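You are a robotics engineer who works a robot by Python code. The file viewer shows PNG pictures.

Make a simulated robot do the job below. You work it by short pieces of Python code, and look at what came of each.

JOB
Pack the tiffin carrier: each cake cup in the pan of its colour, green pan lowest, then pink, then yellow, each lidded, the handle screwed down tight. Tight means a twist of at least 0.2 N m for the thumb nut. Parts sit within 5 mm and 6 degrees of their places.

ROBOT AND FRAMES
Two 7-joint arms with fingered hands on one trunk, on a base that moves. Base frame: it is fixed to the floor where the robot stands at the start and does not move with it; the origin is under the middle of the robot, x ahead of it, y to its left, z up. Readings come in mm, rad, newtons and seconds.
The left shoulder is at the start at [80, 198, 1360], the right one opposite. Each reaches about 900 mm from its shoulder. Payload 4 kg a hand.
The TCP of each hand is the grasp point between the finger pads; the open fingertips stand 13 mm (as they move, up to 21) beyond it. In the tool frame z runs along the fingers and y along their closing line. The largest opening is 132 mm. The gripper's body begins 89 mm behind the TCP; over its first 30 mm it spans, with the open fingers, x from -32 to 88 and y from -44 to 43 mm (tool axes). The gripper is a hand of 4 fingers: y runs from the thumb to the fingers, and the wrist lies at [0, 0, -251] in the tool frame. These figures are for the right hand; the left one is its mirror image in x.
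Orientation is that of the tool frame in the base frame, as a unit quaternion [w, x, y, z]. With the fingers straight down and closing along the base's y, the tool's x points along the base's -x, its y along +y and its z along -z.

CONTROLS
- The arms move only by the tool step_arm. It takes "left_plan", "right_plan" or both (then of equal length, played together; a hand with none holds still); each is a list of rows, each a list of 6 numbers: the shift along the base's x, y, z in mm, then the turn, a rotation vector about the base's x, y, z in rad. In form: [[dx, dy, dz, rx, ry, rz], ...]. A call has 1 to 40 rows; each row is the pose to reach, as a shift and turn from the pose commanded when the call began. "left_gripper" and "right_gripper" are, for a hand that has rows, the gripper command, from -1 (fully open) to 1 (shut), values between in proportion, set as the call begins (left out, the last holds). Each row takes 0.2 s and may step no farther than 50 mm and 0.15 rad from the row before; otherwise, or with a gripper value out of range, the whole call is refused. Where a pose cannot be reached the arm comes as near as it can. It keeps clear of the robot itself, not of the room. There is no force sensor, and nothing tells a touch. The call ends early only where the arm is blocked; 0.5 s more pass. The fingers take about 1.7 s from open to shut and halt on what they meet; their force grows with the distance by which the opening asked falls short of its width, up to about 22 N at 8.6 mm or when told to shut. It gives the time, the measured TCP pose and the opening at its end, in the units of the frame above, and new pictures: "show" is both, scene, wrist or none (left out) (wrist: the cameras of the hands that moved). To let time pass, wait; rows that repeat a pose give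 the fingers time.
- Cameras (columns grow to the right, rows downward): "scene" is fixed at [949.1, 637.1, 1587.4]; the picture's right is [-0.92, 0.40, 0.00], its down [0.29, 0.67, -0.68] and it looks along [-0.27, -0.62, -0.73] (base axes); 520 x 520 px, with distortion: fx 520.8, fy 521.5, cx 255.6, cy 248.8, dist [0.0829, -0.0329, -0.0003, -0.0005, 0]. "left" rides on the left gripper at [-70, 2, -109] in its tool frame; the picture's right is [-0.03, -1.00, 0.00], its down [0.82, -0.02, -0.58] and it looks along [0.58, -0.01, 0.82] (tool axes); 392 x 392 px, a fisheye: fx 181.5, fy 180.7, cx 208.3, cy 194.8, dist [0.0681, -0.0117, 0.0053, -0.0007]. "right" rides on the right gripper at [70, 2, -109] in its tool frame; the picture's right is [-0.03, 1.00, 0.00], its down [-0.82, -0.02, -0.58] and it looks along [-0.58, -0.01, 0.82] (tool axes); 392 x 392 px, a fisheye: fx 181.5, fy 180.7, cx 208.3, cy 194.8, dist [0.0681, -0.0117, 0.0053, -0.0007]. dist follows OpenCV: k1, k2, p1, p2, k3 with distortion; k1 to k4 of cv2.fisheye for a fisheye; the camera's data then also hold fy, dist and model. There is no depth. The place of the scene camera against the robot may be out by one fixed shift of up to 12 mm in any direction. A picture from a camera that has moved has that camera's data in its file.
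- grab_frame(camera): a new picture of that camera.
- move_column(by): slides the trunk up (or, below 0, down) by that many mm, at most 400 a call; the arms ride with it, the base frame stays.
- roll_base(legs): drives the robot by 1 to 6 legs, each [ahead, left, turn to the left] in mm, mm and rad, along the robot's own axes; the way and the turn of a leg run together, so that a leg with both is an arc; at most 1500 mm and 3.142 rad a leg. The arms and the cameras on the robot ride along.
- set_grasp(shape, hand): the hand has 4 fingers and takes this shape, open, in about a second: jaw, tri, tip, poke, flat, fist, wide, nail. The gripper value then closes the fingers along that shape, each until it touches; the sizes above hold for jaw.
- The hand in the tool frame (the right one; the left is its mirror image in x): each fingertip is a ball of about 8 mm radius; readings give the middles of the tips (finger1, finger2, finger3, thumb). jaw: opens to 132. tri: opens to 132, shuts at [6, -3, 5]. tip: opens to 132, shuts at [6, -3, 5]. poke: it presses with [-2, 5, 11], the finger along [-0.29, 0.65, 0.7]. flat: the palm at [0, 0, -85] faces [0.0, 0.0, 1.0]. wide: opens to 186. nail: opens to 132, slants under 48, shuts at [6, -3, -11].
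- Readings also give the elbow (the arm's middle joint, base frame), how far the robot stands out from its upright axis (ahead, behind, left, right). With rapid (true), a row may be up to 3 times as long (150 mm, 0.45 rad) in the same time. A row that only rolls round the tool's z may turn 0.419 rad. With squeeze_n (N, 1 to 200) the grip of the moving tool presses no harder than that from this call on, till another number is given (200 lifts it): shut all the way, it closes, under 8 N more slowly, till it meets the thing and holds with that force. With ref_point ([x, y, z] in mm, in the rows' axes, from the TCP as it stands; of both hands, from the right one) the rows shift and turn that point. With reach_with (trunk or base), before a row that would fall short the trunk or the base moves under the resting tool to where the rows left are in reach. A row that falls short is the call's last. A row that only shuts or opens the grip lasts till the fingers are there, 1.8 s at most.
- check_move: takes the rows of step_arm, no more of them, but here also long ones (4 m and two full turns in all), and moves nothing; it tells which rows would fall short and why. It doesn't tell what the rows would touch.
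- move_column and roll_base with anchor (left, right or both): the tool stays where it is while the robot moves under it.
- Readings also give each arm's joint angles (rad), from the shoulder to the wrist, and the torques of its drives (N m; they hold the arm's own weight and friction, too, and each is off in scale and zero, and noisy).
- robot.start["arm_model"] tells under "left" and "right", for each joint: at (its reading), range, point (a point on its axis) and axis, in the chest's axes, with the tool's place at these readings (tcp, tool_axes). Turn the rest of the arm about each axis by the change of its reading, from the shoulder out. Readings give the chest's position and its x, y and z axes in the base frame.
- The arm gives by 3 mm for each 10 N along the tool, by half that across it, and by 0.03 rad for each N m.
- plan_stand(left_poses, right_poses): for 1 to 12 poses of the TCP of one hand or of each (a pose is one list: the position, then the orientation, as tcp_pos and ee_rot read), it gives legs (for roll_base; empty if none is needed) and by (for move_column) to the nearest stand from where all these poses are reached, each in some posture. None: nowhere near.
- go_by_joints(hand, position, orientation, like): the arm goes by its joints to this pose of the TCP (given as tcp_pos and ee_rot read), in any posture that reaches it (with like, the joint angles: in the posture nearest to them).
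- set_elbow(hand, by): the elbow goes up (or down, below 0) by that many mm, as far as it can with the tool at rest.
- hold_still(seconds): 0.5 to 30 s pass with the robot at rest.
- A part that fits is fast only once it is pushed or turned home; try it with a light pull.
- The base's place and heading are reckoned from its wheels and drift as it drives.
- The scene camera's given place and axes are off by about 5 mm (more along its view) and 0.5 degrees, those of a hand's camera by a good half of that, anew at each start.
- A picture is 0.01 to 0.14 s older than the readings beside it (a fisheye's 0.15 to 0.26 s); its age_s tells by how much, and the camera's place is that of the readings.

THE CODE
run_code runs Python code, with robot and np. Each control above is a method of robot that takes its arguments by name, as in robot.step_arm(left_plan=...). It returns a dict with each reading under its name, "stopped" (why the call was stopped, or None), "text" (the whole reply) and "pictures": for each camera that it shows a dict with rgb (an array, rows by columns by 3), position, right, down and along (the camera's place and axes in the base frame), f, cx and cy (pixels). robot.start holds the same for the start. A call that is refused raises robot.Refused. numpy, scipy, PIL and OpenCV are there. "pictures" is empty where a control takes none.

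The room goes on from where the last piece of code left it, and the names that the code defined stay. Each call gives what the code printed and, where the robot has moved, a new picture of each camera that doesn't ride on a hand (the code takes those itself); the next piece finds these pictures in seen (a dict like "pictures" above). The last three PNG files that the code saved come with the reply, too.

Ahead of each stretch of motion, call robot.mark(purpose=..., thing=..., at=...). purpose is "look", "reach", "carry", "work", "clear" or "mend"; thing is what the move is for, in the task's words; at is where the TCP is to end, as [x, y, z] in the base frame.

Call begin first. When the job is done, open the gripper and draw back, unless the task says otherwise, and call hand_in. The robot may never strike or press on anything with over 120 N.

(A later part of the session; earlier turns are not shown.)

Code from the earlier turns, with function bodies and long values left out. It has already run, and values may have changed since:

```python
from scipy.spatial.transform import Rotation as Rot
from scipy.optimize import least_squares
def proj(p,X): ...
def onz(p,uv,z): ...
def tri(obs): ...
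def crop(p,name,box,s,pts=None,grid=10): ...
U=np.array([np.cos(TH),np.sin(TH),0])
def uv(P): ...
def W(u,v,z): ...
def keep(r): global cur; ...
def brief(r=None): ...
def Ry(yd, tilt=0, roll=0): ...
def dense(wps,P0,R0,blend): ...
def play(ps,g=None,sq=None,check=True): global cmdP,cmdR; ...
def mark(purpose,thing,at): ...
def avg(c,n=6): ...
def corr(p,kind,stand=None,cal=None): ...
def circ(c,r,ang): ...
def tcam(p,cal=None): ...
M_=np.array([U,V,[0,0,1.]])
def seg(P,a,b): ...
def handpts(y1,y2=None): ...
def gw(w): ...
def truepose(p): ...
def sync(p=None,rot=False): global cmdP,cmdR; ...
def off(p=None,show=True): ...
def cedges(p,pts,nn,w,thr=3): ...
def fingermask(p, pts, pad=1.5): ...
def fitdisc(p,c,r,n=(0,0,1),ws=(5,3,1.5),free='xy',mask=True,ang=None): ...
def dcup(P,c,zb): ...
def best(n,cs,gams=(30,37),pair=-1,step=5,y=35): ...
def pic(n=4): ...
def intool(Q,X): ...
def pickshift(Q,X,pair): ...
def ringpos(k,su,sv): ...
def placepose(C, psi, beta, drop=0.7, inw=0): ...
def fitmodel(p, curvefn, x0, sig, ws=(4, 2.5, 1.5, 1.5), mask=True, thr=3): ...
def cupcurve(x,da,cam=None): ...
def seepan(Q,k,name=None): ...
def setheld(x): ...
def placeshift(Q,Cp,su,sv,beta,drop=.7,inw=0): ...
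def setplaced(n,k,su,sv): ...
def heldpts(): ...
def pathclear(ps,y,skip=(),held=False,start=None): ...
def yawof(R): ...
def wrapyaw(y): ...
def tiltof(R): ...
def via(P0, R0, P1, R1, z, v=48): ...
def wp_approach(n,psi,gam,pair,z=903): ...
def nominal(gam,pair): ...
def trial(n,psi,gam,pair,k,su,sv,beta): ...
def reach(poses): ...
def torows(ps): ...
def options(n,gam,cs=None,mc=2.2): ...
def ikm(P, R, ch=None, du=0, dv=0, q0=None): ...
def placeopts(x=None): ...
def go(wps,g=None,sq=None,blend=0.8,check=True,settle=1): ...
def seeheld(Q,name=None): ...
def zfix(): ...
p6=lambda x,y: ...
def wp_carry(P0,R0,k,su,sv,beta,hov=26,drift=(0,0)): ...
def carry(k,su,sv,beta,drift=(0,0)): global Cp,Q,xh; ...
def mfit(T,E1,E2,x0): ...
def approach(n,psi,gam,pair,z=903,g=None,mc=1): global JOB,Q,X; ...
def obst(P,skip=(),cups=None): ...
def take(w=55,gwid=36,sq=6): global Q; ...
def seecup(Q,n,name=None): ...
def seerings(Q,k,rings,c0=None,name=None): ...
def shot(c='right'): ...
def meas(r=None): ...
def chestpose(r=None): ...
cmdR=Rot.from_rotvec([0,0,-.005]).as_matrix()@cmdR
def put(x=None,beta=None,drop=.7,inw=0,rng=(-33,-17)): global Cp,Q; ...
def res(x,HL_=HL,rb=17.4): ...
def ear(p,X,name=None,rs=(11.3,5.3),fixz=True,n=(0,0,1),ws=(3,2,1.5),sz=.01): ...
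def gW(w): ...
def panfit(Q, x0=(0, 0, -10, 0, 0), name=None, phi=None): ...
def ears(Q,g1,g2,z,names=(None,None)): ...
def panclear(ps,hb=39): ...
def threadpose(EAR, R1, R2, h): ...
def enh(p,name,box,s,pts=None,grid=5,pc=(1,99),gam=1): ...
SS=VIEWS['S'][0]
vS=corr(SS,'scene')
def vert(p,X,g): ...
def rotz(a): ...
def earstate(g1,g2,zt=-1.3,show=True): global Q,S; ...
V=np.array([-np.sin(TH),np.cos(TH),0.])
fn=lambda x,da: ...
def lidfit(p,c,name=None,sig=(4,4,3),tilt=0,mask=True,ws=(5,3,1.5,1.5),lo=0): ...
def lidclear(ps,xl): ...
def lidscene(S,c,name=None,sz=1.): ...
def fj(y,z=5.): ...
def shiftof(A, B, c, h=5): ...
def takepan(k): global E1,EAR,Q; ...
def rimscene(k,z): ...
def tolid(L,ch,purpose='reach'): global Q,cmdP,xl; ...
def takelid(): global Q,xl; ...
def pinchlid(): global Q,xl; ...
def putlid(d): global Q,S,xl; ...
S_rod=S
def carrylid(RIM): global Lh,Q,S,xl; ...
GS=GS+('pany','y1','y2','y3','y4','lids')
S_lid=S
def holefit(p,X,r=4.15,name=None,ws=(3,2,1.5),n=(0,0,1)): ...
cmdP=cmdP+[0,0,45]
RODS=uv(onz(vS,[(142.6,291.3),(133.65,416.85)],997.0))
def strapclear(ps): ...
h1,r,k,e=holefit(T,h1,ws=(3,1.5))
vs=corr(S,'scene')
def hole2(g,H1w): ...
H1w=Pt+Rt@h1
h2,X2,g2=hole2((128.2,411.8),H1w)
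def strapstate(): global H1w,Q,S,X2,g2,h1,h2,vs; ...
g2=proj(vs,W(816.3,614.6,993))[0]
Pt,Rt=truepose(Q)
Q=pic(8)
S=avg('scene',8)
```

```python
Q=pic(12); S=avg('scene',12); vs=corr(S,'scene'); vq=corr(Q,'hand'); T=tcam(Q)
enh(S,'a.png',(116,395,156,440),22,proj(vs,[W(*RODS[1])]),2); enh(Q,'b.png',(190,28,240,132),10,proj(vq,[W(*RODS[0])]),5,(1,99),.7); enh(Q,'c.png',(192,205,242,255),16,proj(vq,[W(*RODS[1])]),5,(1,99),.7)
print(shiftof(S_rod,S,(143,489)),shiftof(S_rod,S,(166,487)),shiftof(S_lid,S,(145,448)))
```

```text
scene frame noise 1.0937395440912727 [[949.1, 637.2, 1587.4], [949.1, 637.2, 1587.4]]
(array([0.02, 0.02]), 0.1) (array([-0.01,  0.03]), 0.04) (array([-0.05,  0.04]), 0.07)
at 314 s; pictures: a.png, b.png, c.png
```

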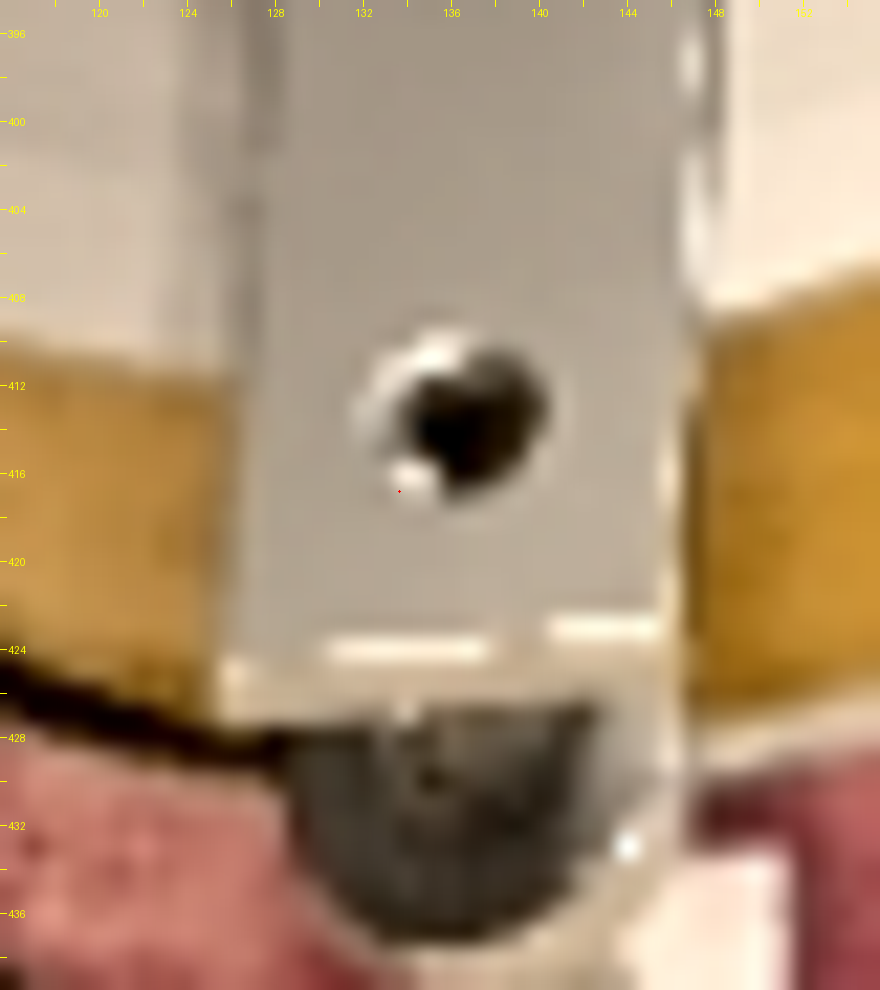

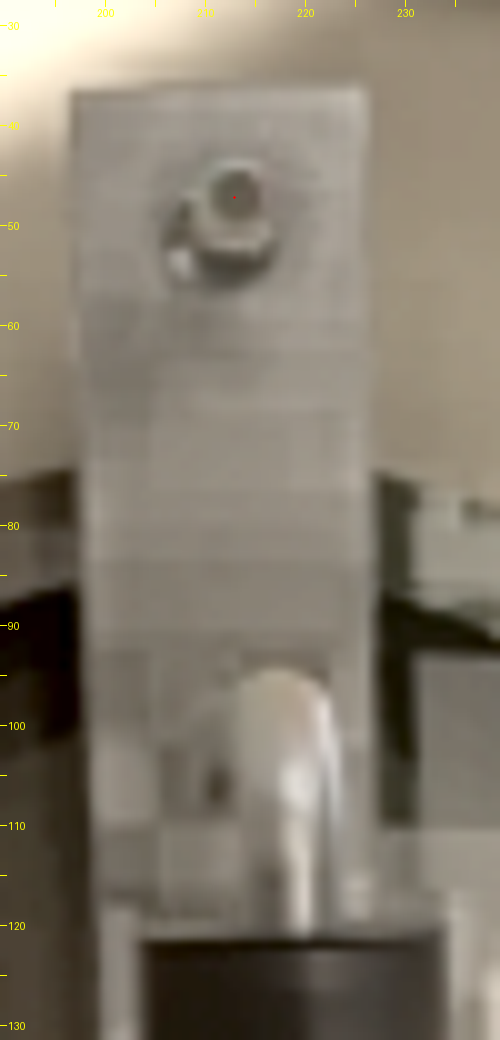

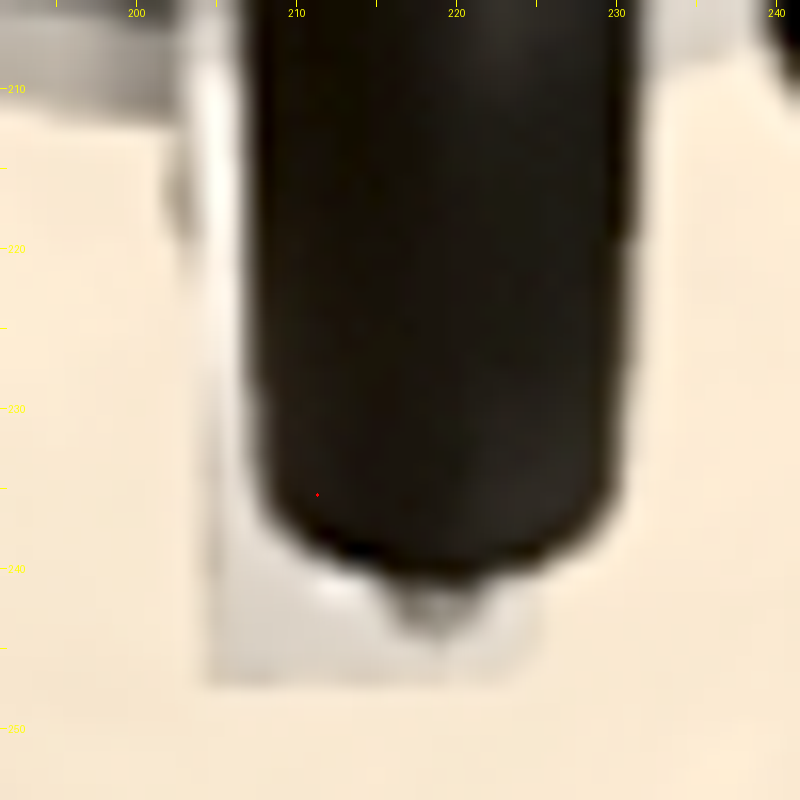

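```python
Pt,Rt=truepose(Q)
def hpose(x): return W(*x[:3]),M_.T@Rot.from_rotvec(x[3:6]).as_matrix()
def hpts(x,p): c,R=hpose(x); return c+np.array(p,float)@R.T   # handle frame: u across, v along, z up from the strap's top
obs=[(vq,(12,-108,0),(196.5,36.7)),(vq,(-12,-108,0),(226,36.2)),(vq,(12,108,0),(204.2,247.4)),(vq,(-12,108,0),(224.8,247.0)),(vq,(0,-40,56),(218.9,121.3)),(vq,(0,-93.5,0),(211.5,51.2)),(vs,(0,93.5,0),(136.3,413.3)),(vs,(0,40,56),(134,346)),(vs,(12,108,0),(125.7,424.6)),(vs,(-12,108,0),(146.2,423))]
o=least_squares(lambda x:np.concatenate([proj(p,hpts(x,a))[0]-g for p,a,g in obs]),[815,520,989,.13,0,0]); xhd=o.x; print(xhd.round(3),np.abs(o.fun).max().round(2),o.fun.round(1))
print('holes',uv(hpts(xhd,[(0,-93.5,0),(0,93.5,0)])).round(1).tolist(),'grip',uv(hpts(xhd,[(0,-18,56),(0,0,56),(0,18,56)])).round(1).tolist(),'tcp',uv(Pt).round(1))
print('in tool',((hpts(xhd,[(0,-18,56),(0,0,56),(0,18,56)])-Pt)@Rt).round(1))
```

```text
[814.53 521.12 990.91   0.13  -0.03   0.02] 1.26 [-0.4 -0.9  0.2 -0.6  0.9  0.7  0.1  0.2  0.2 -0.8  0.2  0.8  0.1  0.2 -0.4  0.  -0.8  1.3  0.2  0.6]
holes [[816.8, 428.4, 978.8], [812.2, 613.8, 1003.0]] grip [[813.2, 496.0, 1044.1], [812.8, 513.8, 1046.4], [812.4, 531.7, 1048.7]] tcp [[ 816.2  522.8 1037.5]]
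in tool [[ 26.8   3.7  -6.5]
 [  8.9   3.7  -8.8]
 [ -8.9   3.7 -11.2]]
at 314 s; pictures: none, as the robot has not moved
```

```python
def rotu(a): return Rot.from_rotvec(U*a).as_matrix()
Gc=hpts(xhd,(0,0,56)); Rn=rotu(.128)@Rt; Pn=Gc-Rn@np.array([0,0,4.3])
mark('mend','handle',cmdP+(Pn-Pt)); go([(cmdP+(Pn-Pt),rotu(.128)@cmdR,9)],blend=.3)
Q=pic(6); off(Q); Pt,Rt=truepose(Q); T=tcam(Q); print('grip in tool',((hpts(xhd,[(0,-18,56),(0,0,56),(0,18,56)])-Pt)@Rt).round(1))
enh(Q,'a.png',(160,25,270,250),4.8,proj(T,[[x,y,4.3] for x in np.arange(-40,41,10) for y in (-8.3,8.3)]),10,(0,95),.7)
```

```text
true-cmd uvz [ 1.   3.3 -3.2] mrad [-0. -1. -0.] reading-cmd [ 0.7  1.9 -3.6]
grip in tool [[ 18.2  -1.2   5. ]
 [  0.2  -1.2   5. ]
 [-17.8  -1.3   5. ]]
at 315 s; pictures: scene, a.png
```

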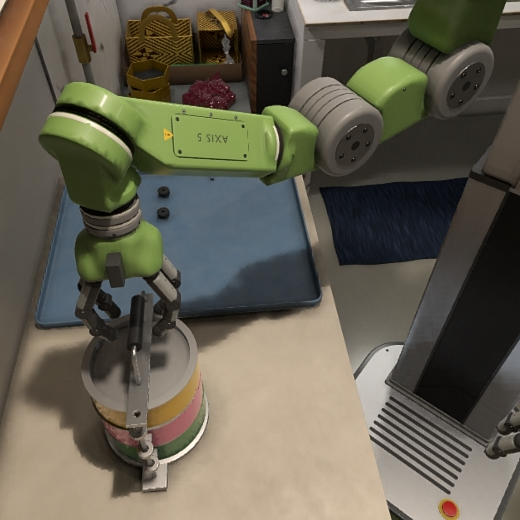

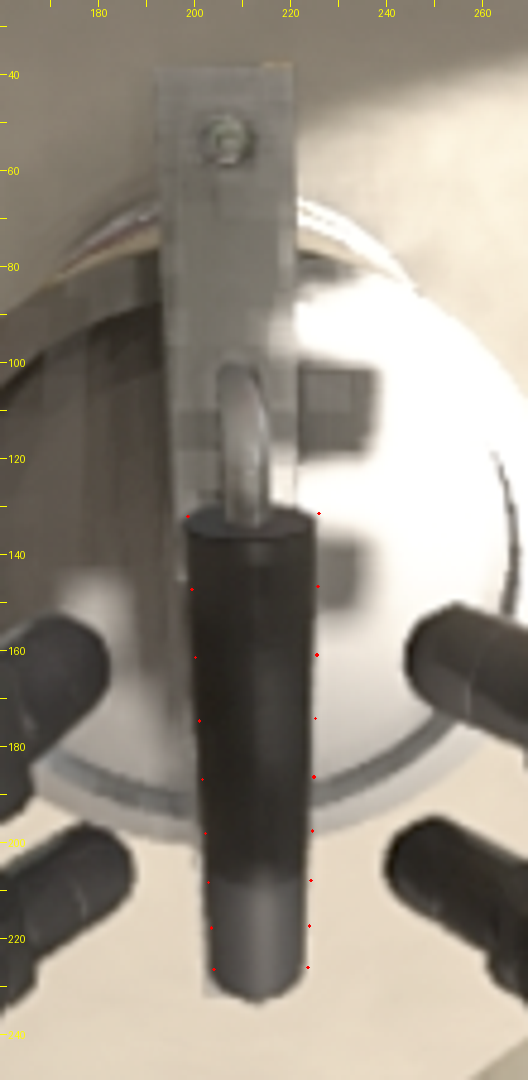

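```python
play([(cmdP,cmdR)]*4,gW(11),200,False); print(cur['right_fingertips'])
Q=pic(10); off(Q); S=avg('scene',10); vs=corr(S,'scene'); vq=corr(Q,'hand'); T=tcam(Q)
enh(S,'a.png',(116,395,156,440),22,proj(vs,[W(*RODS[1])]),2); enh(Q,'b.png',(186,30,230,74),20,proj(vq,[W(*RODS[0])]),2,(1,99),.7)
enh(Q,'c.png',(160,25,270,250),4.8,proj(T,[[x,y,4.3] for x in np.arange(-40,41,10) for y in (-8.3,8.3)]),10,(0,95),.7)
```

```text
[[17.7, 14.1, 4.5], [-18.0, 13.7, 3.6], [-18.1, -14.4, 4.4], [17.6, -13.8, 4.1]]
  true-cmd uvz [ 0.8  3.  -3.8] mrad [-2. -0.  0.] reading-cmd [ 0.5  1.5 -4.1]
scene frame noise 1.0945443573508205 [[949.1, 637.2, 1587.4], [949.1, 637.2, 1587.4]]
at 317 s; pictures: scene, a.png, b.png, c.png
```

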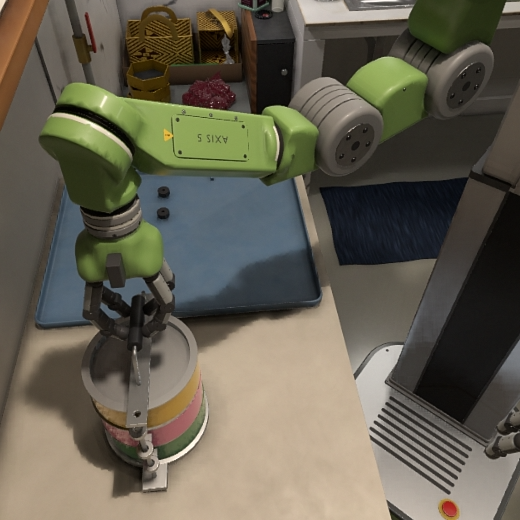

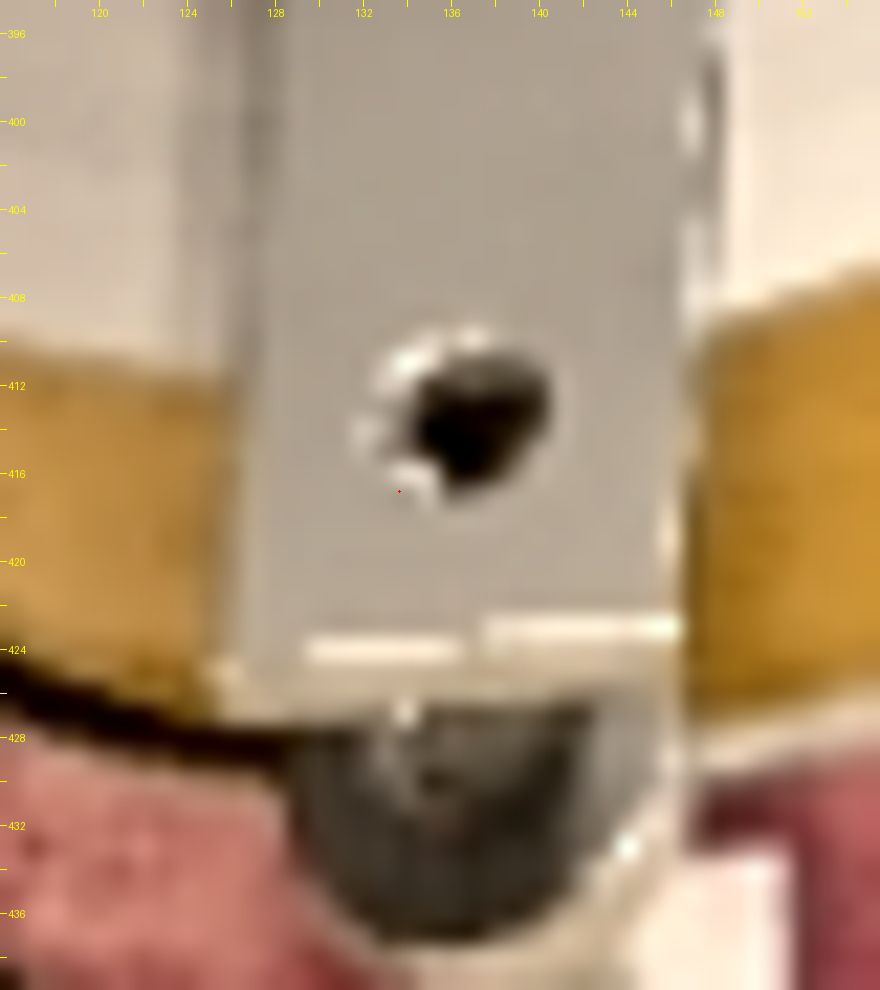

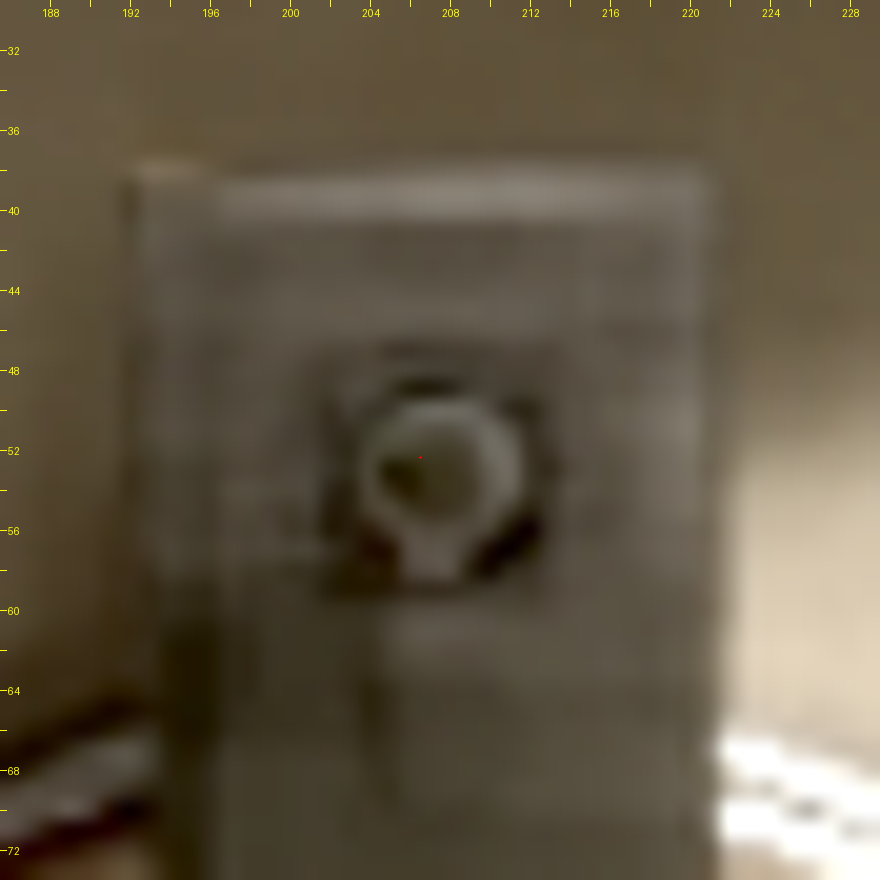

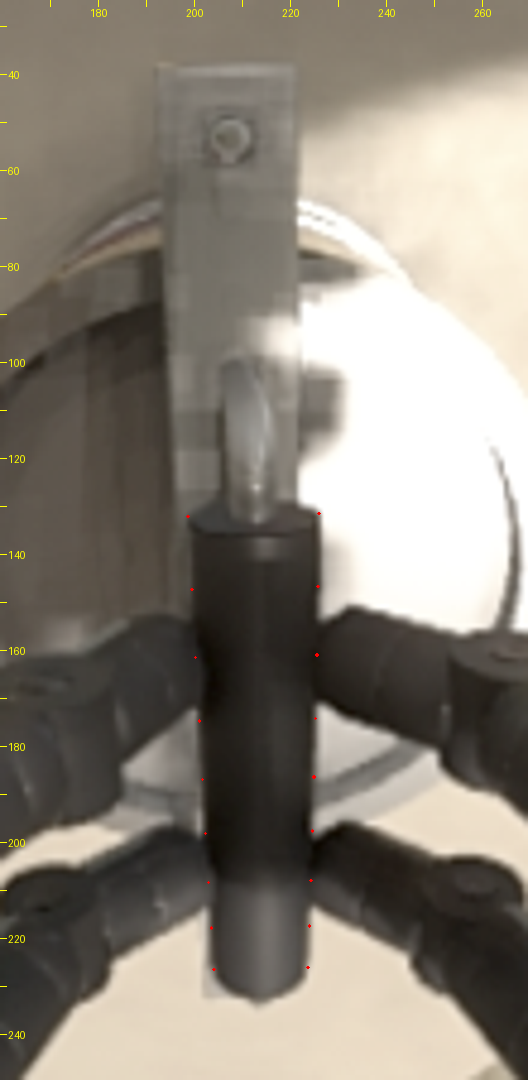

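```python
Pt,Rt=truepose(Q); A=W(816.6,427.5,978); dR=rotz(-.021)@rotu(-.056)@Rot.from_rotvec(V*.03).as_matrix(); A2=W(816.4,427.9,990.5)
Pn=A2+dR@(Pt-A); print(uv(Pn-Pt).round(1),'hole2 to',uv(A2+dR@(W(812.6,612.8,1002)-A)).round(1))
h1=Rt.T@(A-Pt); go([(cmdP+(Pn-Pt),dR@cmdR,3.5)],blend=.3); print(cur['right_fingertips'])
g2=proj(vs,W(816.3,614.4,1003.5))[0]; strapstate()
```

```text
[[3.9 4.4 7.7]] hole2 to [[ 817.   614.3 1004.2]]
[[17.7, 14.1, 4.5], [-18.0, 13.7, 3.6], [-17.8, -13.9, 4.7], [17.6, -13.8, 4.1]]
  true-cmd uvz [ 1.3  3.  -3.5] mrad [1. 5. 1.] reading-cmd [ 1.7  3.1 -3.5]
hole 1 px [[206.4  52.6]] 3.94 24 0.33 [[816.7 427.9 990.6]]
scene frame noise 1.0948419307130968 [[949.1, 637.2, 1587.4], [949.1, 637.2, 1587.4]]
hole 2 px [132.8 414.9] 4.13 22 0.1 level [[818.7 608.9 990.6]] by length [[817.5 611.9 996.6]]
at 318 s; pictures: scene, a.png, c.png
```

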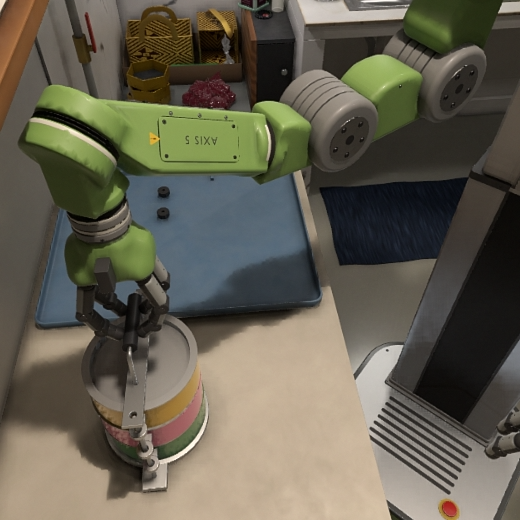

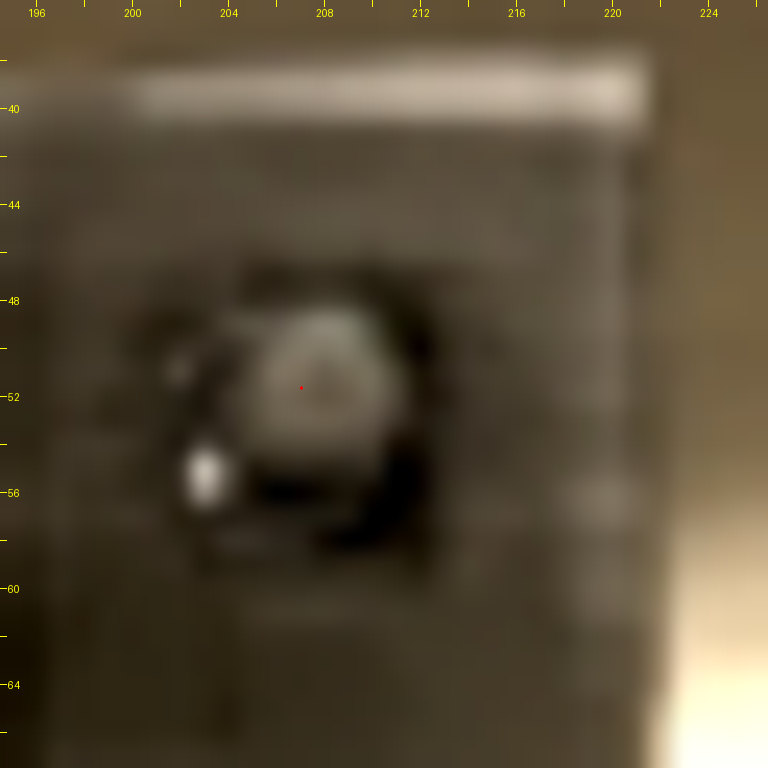

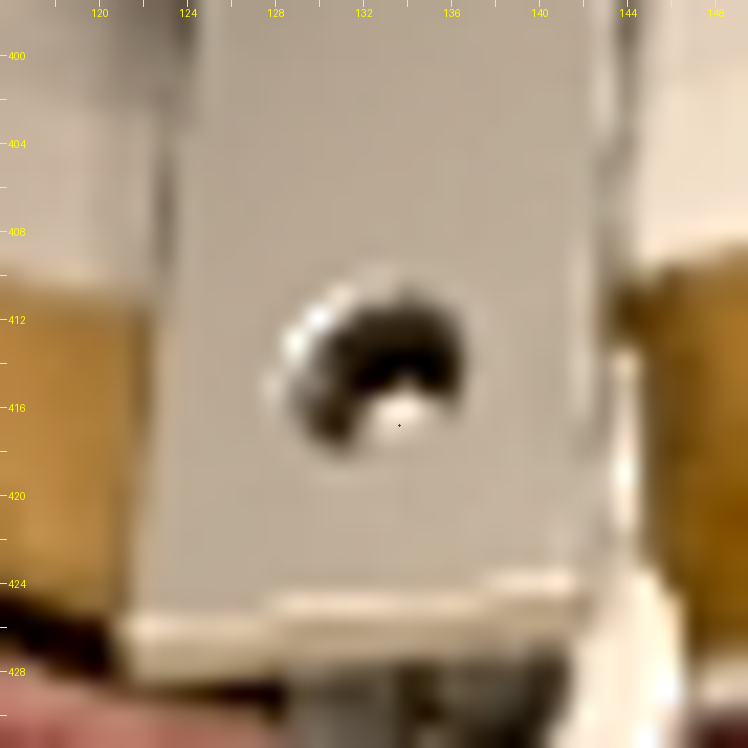

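```python
Pt,Rt=truepose(Q); A=W(816.5,427.9,990.6); dR=rotu(-.071); A2=W(816.5,427.6,980.2); Pn=A2+dR@(Pt-A); print(uv(Pn-Pt).round(1))
go([(cmdP+(Pn-Pt),dR@cmdR,4)],blend=.3); print(cur['right_fingertips'])
g2=proj(vs,W(816.3,614.6,980))[0]; Q=pic(8); off(Q); S=avg('scene',8); vs=corr(S,'scene'); enh(S,'c.png',(110,395,160,450),18,proj(vs,[W(*RODS[1]),W(816.3,614.6,980)]),2)
enh(Q,'a.png',(160,25,270,250),4.8,None,10,(0,95),.7)
```

```text
[[ -0.    4.3 -16.9]]
[[17.7, 14.1, 4.5], [-18.0, 13.7, 3.6], [-17.8, -13.9, 4.7], [17.6, -13.8, 4.1]]
  true-cmd uvz [ 2.2  3.9 -5.1] mrad [-3.  3.  2.] reading-cmd [ 1.   2.  -3.6]
scene frame noise 1.0948056265569965 [[949.1, 637.2, 1587.4], [949.1, 637.2, 1587.4]]
at 320 s; pictures: scene, c.png, a.png
```

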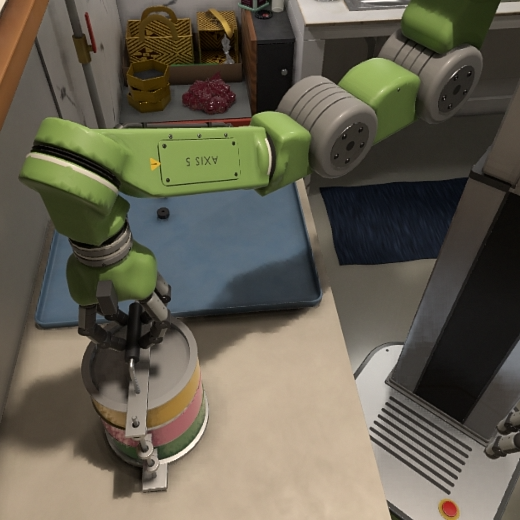

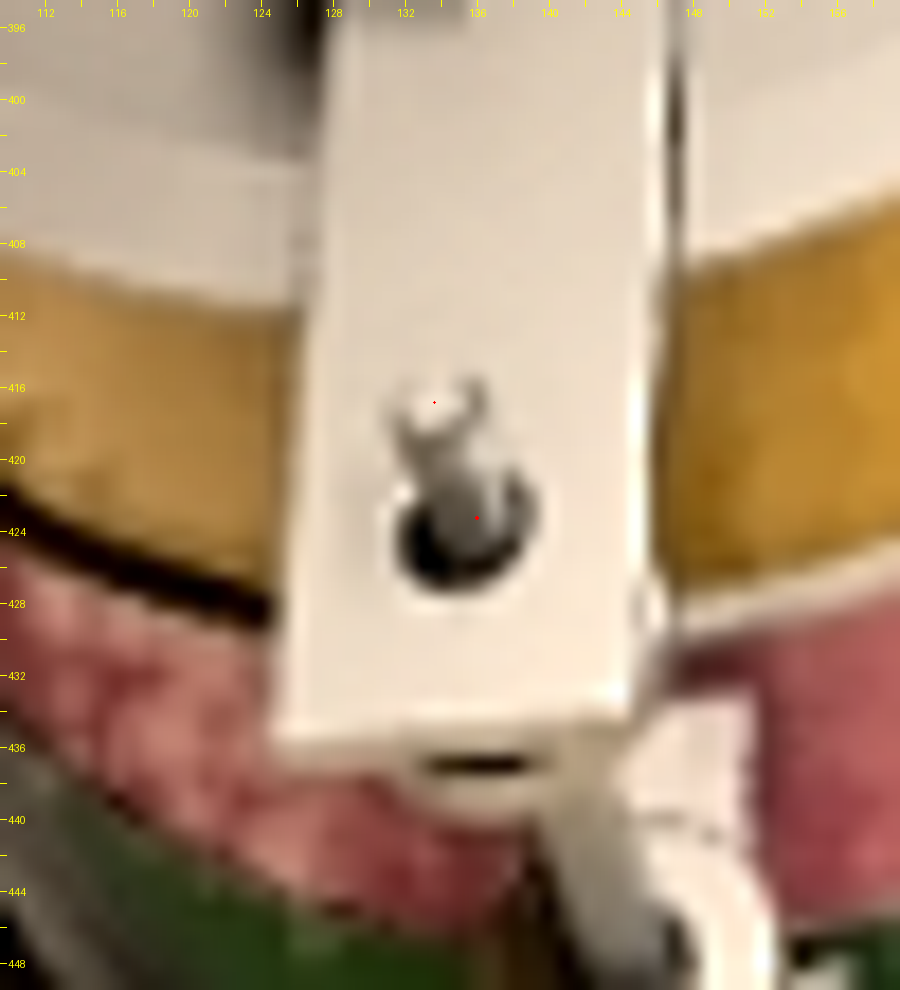

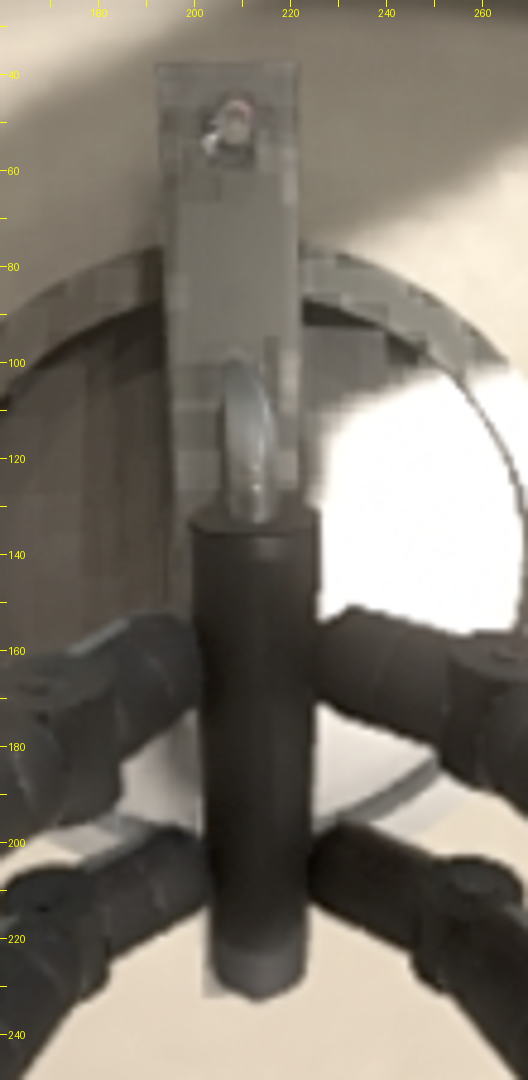

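```python
mark('clear','handle',cmdP+[0,0,25]); play([(cmdP,cmdR)]*3,gW(40),200,False); print(cur['right_fingertips']); brief()
S=avg('scene',8); vs=corr(S,'scene'); enh(S,'c.png',(110,395,160,450),18,proj(vs,[W(*RODS[1]),W(816.3,614.6,980)]),2); Q=pic(8); Qh=Q
def dbail(X):
    u,v=816.5,521.1
    d=[seg(X,(u,v+s*53,979),(u,v+s*53,1029))-3 for s in(1,-1)]+[seg(X,(u,v+s*53,1029),(u,v+s*47,1035.5))-3.5 for s in(1,-1)]+[seg(X,(u,v-48,1035.5),(u,v+48,1035.5))-3]
    a=np.hypot(X[:,0]-u,X[:,2]-1035.5)-8.3; b=abs(X[:,1]-v)-40; d.append(np.where((a>0)&(b>0),np.hypot(a,b),np.maximum(a,b)))
    return np.minimum.reduce(d)
def nutpose(i,yaw,zb,pair=1): R=Ry(yaw); return W(RODS[i][0],RODS[i][1],zb)-R@np.array([18.*pair,0,4.5]),R
def bailclear(P,R,y1,y2=None): H,r=handpts(y1,y2); return round(float((dbail((H@R.T+P)@M_.T)-r).min()),1)
for zb in (1005,989):
    print(zb,[(d,bailclear(*nutpose(1,90+d,zb),17.5,13),bailclear(*nutpose(1,90+d,zb),25)) for d in (0,40,50,55,60,65,70)])
for ch in (1350,1380,1404): print(ch,[ikm(*nutpose(1,y,1005),ch) for y in (150,30)],[ikm(*nutpose(0,y,1005),ch) for y in (-25,-90,-115)],[ikm(W(820,67,820)-Ry(y)@[18,0,0],Ry(y),ch) for y in (135,0)],ikm(W(820,-3,820)-Ry(0)@[18,0,0],Ry(0),ch))
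```

```text
[[18.1, 28.3, 4.9], [-17.8, 27.0, 4.4], [-18.0, -27.8, 5.0], [18.0, -27.1, 4.4]]
t 321.5 stop None uvz [ 817.5  523.6 1042. ] yaw 90.3 zax [-0.03 -0.   -1.  ] w 41.2 chest 1404.3 q [ 0.29  0.14  1.13  0.65  2.14  2.54 -0.49]
scene frame noise 1.0959627437583639 [[949.1, 637.2, 1587.4], [949.1, 637.2, 1587.4]]
1005 [(0, 33.1, 36.5), (40, 19.9, 20.1), (50, 14.2, 15.0), (55, 11.1, 12.1), (60, 8.1, 9.0), (65, 4.9, 5.5), (70, 1.7, 2.0)]
989 [(0, 33.1, 36.5), (40, 19.9, 20.1), (50, 14.4, 15.0), (55, 11.4, 12.1), (60, 8.4, 9.1), (65, 5.3, 5.7), (70, 1.9, 1.8)]
1350 ['0.44 j6', '0.46 j6'] ['0.29 j6', '0.23 j3', 'X47 j3'] ['0.48 j5', '0.43 j5'] 0.37 j5
1380 ['0.50 j6', '0.52 j6'] ['0.37 j6', '0.33 j6', 'X32 j3'] ['0.40 j5', '0.36 j5'] 0.30 j5
1404 ['0.54 j6', '0.56 j6'] ['0.44 j6', '0.40 j6', 'X21 j3'] ['0.35 j5', '0.30 j5'] 0.24 j5
at 322 s; pictures: scene, c.png
```

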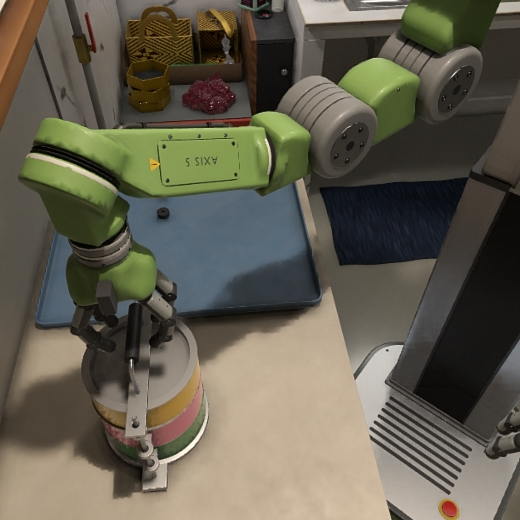

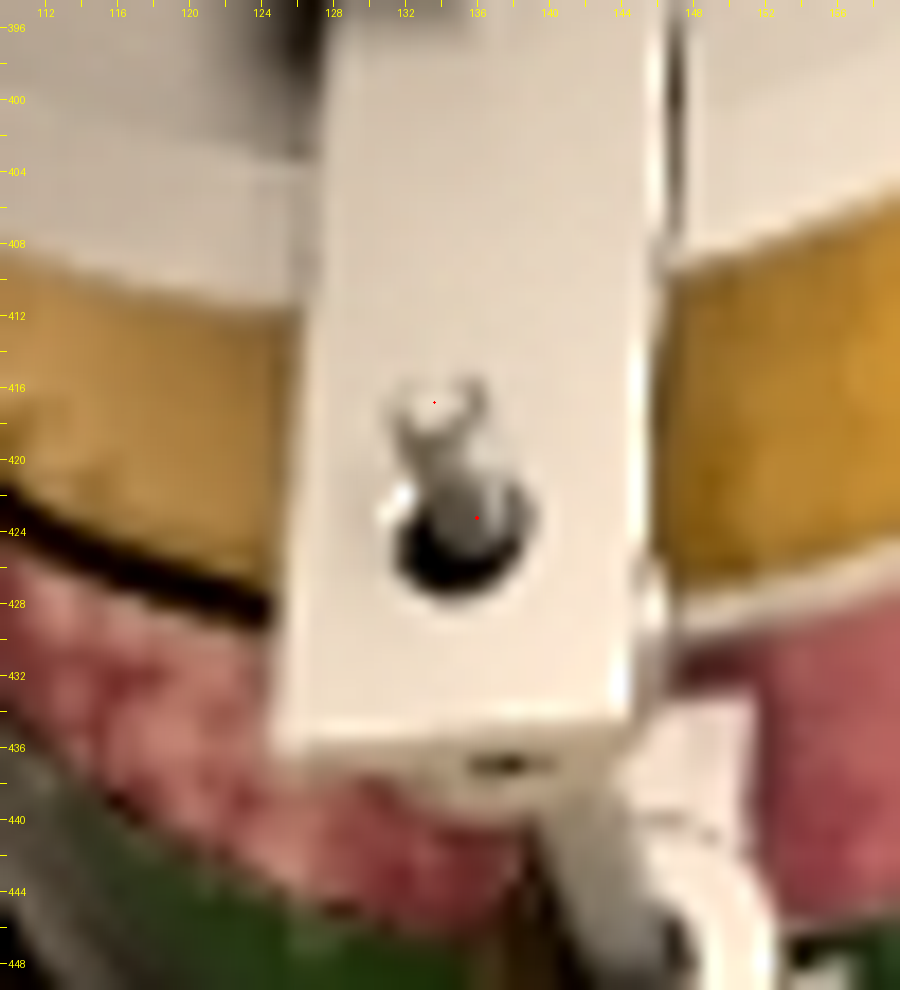

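```python
NUTS=[np.array([819.8,66.7,819.]),np.array([820.2,-3.2,819.])]
R=Ry(115); Ph=W(*NUTS[0])+[0,0,26+4]-R@np.array([18.,0,0])-W(2,2.5,0)
w=[(W(815,400,1052),Ry(90),36),(W(812,330,1040),Ry(95),46),(Ph+W(0,30,35),R,48),(Ph,R,25)]
ps=dense(w,cmdP,cmdR,.9); print(len(ps),min(bailclear(a,b,28) for a,b in ps),pathclear(ps,28,GS+('handle','nuts')))
mark('reach','thumb nut',Ph-[0,0,25]); go(w,g=gW(36),blend=.9); brief(); print(cur['right_fingertips'])
Q=pic(10); off(Q); enh(Q,'a.png',(170,105,260,195),11,None,5,(0,99),.6)
S=avg('scene',8); S_h=S; enh(S,'c.png',(65,255,225,500),4.5,None,10)
```

```text
14 10.0 [(29.2, 'floor', 13), (33.9, 'floor', 13), (38.6, 'floor', 12)]
t 324.9 stop None uvz [813.3  84.5 845.8] yaw 114.8 zax [-0. -0. -1.] w 35.0 chest 1404.3 q [ 1.24  0.02  0.86  0.62  2.57  1.81 -1.43]
[[18.5, 26.3, 5.1], [-17.8, 25.1, 4.9], [-18.2, -25.6, 4.9], [17.8, -25.6, 6.7]]
  true-cmd uvz [ 1.2  1.1 -3.2] mrad [-1.  3. -4.] reading-cmd [ 1.2  1.  -3.2]
scene frame noise 1.0953106590344828 [[949.1, 637.2, 1587.4], [949.1, 637.2, 1587.4]]
at 325 s; pictures: scene, a.png, c.png
```

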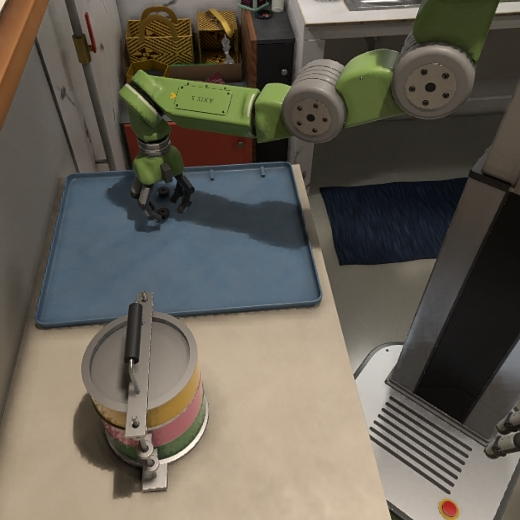

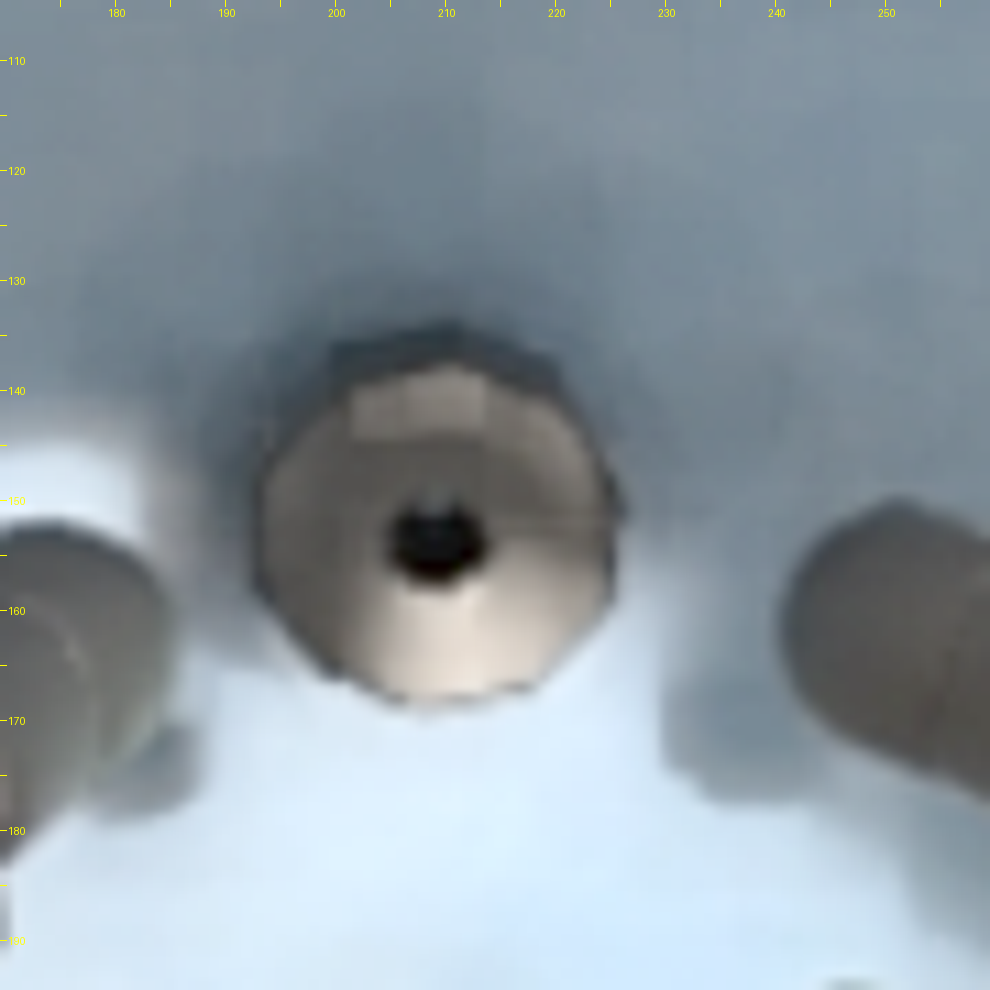

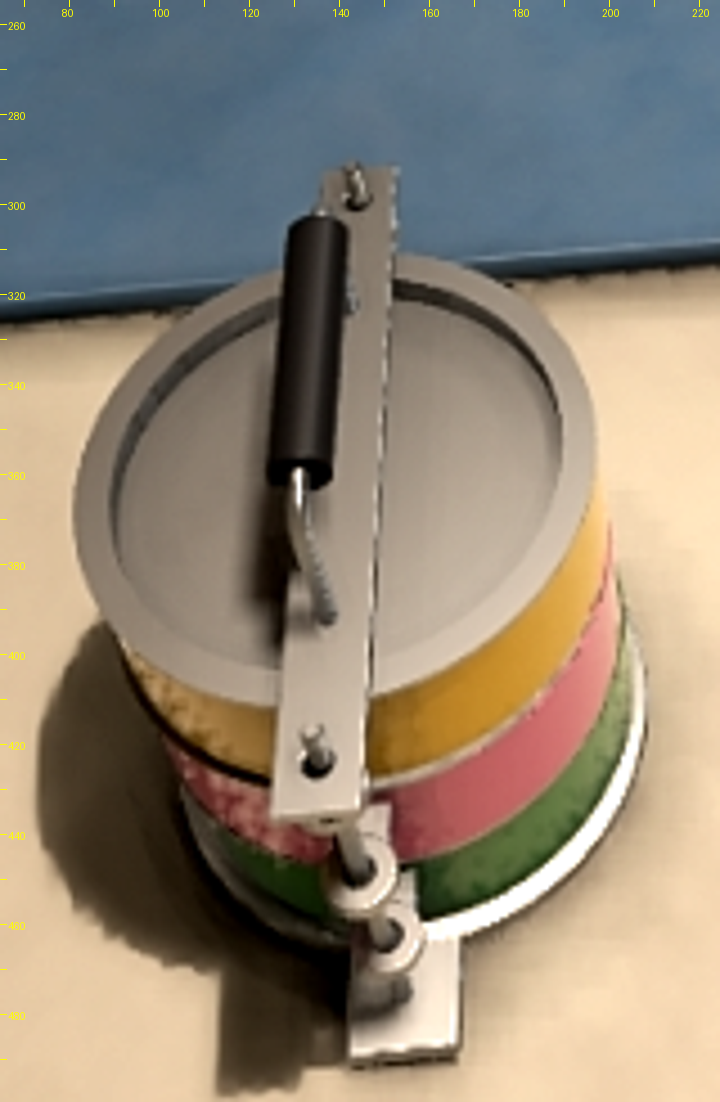

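```python
vq=corr(Q,'hand'); T=tcam(Q); Pt,Rt=truepose(Q)
X,r=tri([(vq,(209.2,153.7)),(vS,(162.6,210.8))]); print('nut top',uv(X).round(1),r,'tool',intool(Q,X).round(1))
def nutfit(Q,c,name=None,r=12.3,ws=(4,2.5,1.5),arcs=None):
    T=tcam(Q); a1=np.radians(np.r_[np.linspace(-50,50,14),np.linspace(110,250,22)]) if arcs is None else np.radians(arcs); a2=np.linspace(0,2*np.pi,24,endpoint=False)
    fn=lambda x,da: np.r_[circ(np.r_[x[:2],c[2]],x[2],a1+da),circ(np.r_[x[:2],c[2]],x[3],a2+da)]
    x,k,e,cv=fitmodel(T,fn,np.r_[c[:2],r,3.5],[3,3,.5,.3],ws=ws,mask=False,thr=2)
    if name: m=cv.mean(0).astype(int); enh(Q,name,(m[0]-35,m[1]-40,m[0]+35,m[1]+30),14,cv,5,(0,99),.6)
    return np.r_[x[:2],c[2]],x[2:].round(2),k,e
c,rr,k,e=nutfit(Q,intool(Q,X),'a.png',arcs=np.linspace(0,360,50)); print(c.round(1),rr,k,e)
for zt in (816,817,818,819):
    a=onz(vq,[(210.5,137.7)],zt)[0]; zs=np.arange(800,818,.1); b=np.array([onz(vq,[(210.5,133.7)],z)[0] for z in zs]); print(zt,'base at',zs[np.argmin(np.hypot(*(b-a)[:,:2].T))].round(1))
enh(SS,'b.png',(150,180,176,224),22,None,2)
```

```text
nut top [[819.9  67.6 819.8]] [array([0.7, 0.1]), array([-0.2,  0.1])] tool [16.3 -2.  26.1]
[15.8 -2.3 26.1] [12.92  3.19] 73 0.27
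816 base at 804.9
817 base at 806.0
818 base at 807.1
819 base at 808.2
at 325 s; pictures: a.png, b.png
```

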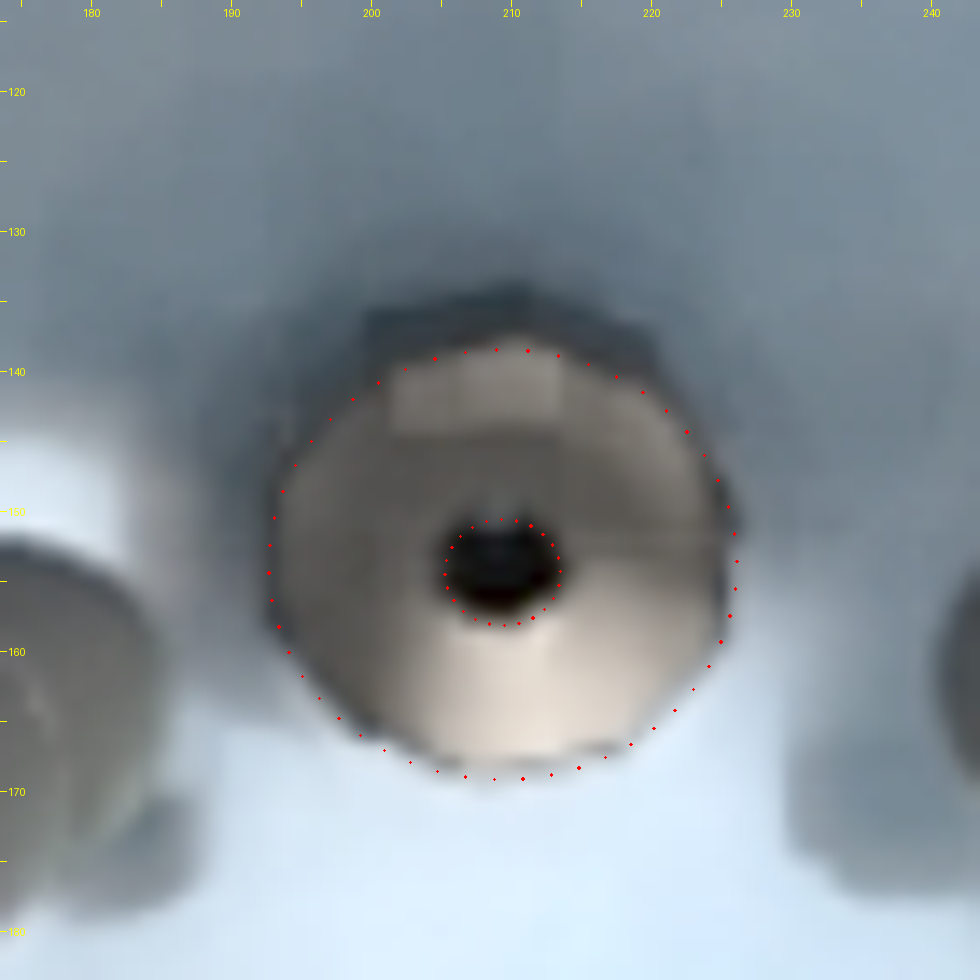

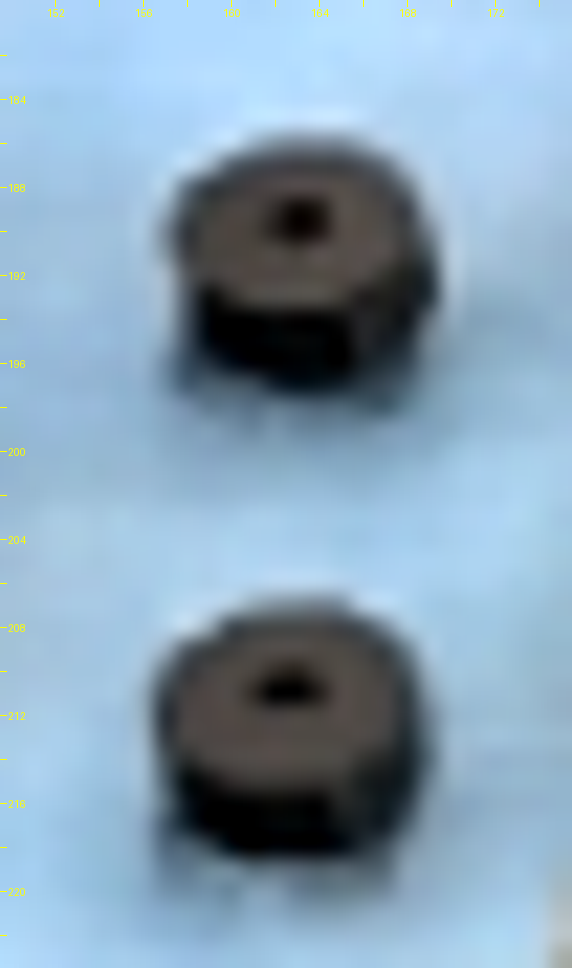

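```python
d=cmdR@np.array([c[0]+.3-18,c[1],25.8]); go([(cmdP+d*[1,1,0]+[0,0,d[2]+9],None,10),(cmdP+d,None,7)],blend=.4)
Q=pic(8); off(Q); Pt,Rt=truepose(Q); print('tcp',uv(Pt).round(1),cur['right_fingertips'])
for z in (0,2,4):
    c,rr,k,e=nutfit(Q,np.array([18,0,z*1.]),'a.png' if z==2 else None,r=12.9); print(c.round(1),rr,k,e)
```

```text
true-cmd uvz [ 3.   2.  -5.4] mrad [-1.  3. -3.] reading-cmd [ 2.6  2.5 -4. ]
tcp [[814.5  85.2 817.8]] [[18.5, 26.3, 5.1], [-17.8, 25.1, 4.9], [-18.6, -25.8, 5.2], [17.8, -25.6, 6.7]]
[17.2  1.8  0. ] [12.79  3.33] 59 0.21
[16.2  1.9  2. ] [13.02  3.38] 59 0.2
[15.2  2.   4. ] [13.25  3.44] 59 0.19
at 327 s; pictures: scene, a.png
```

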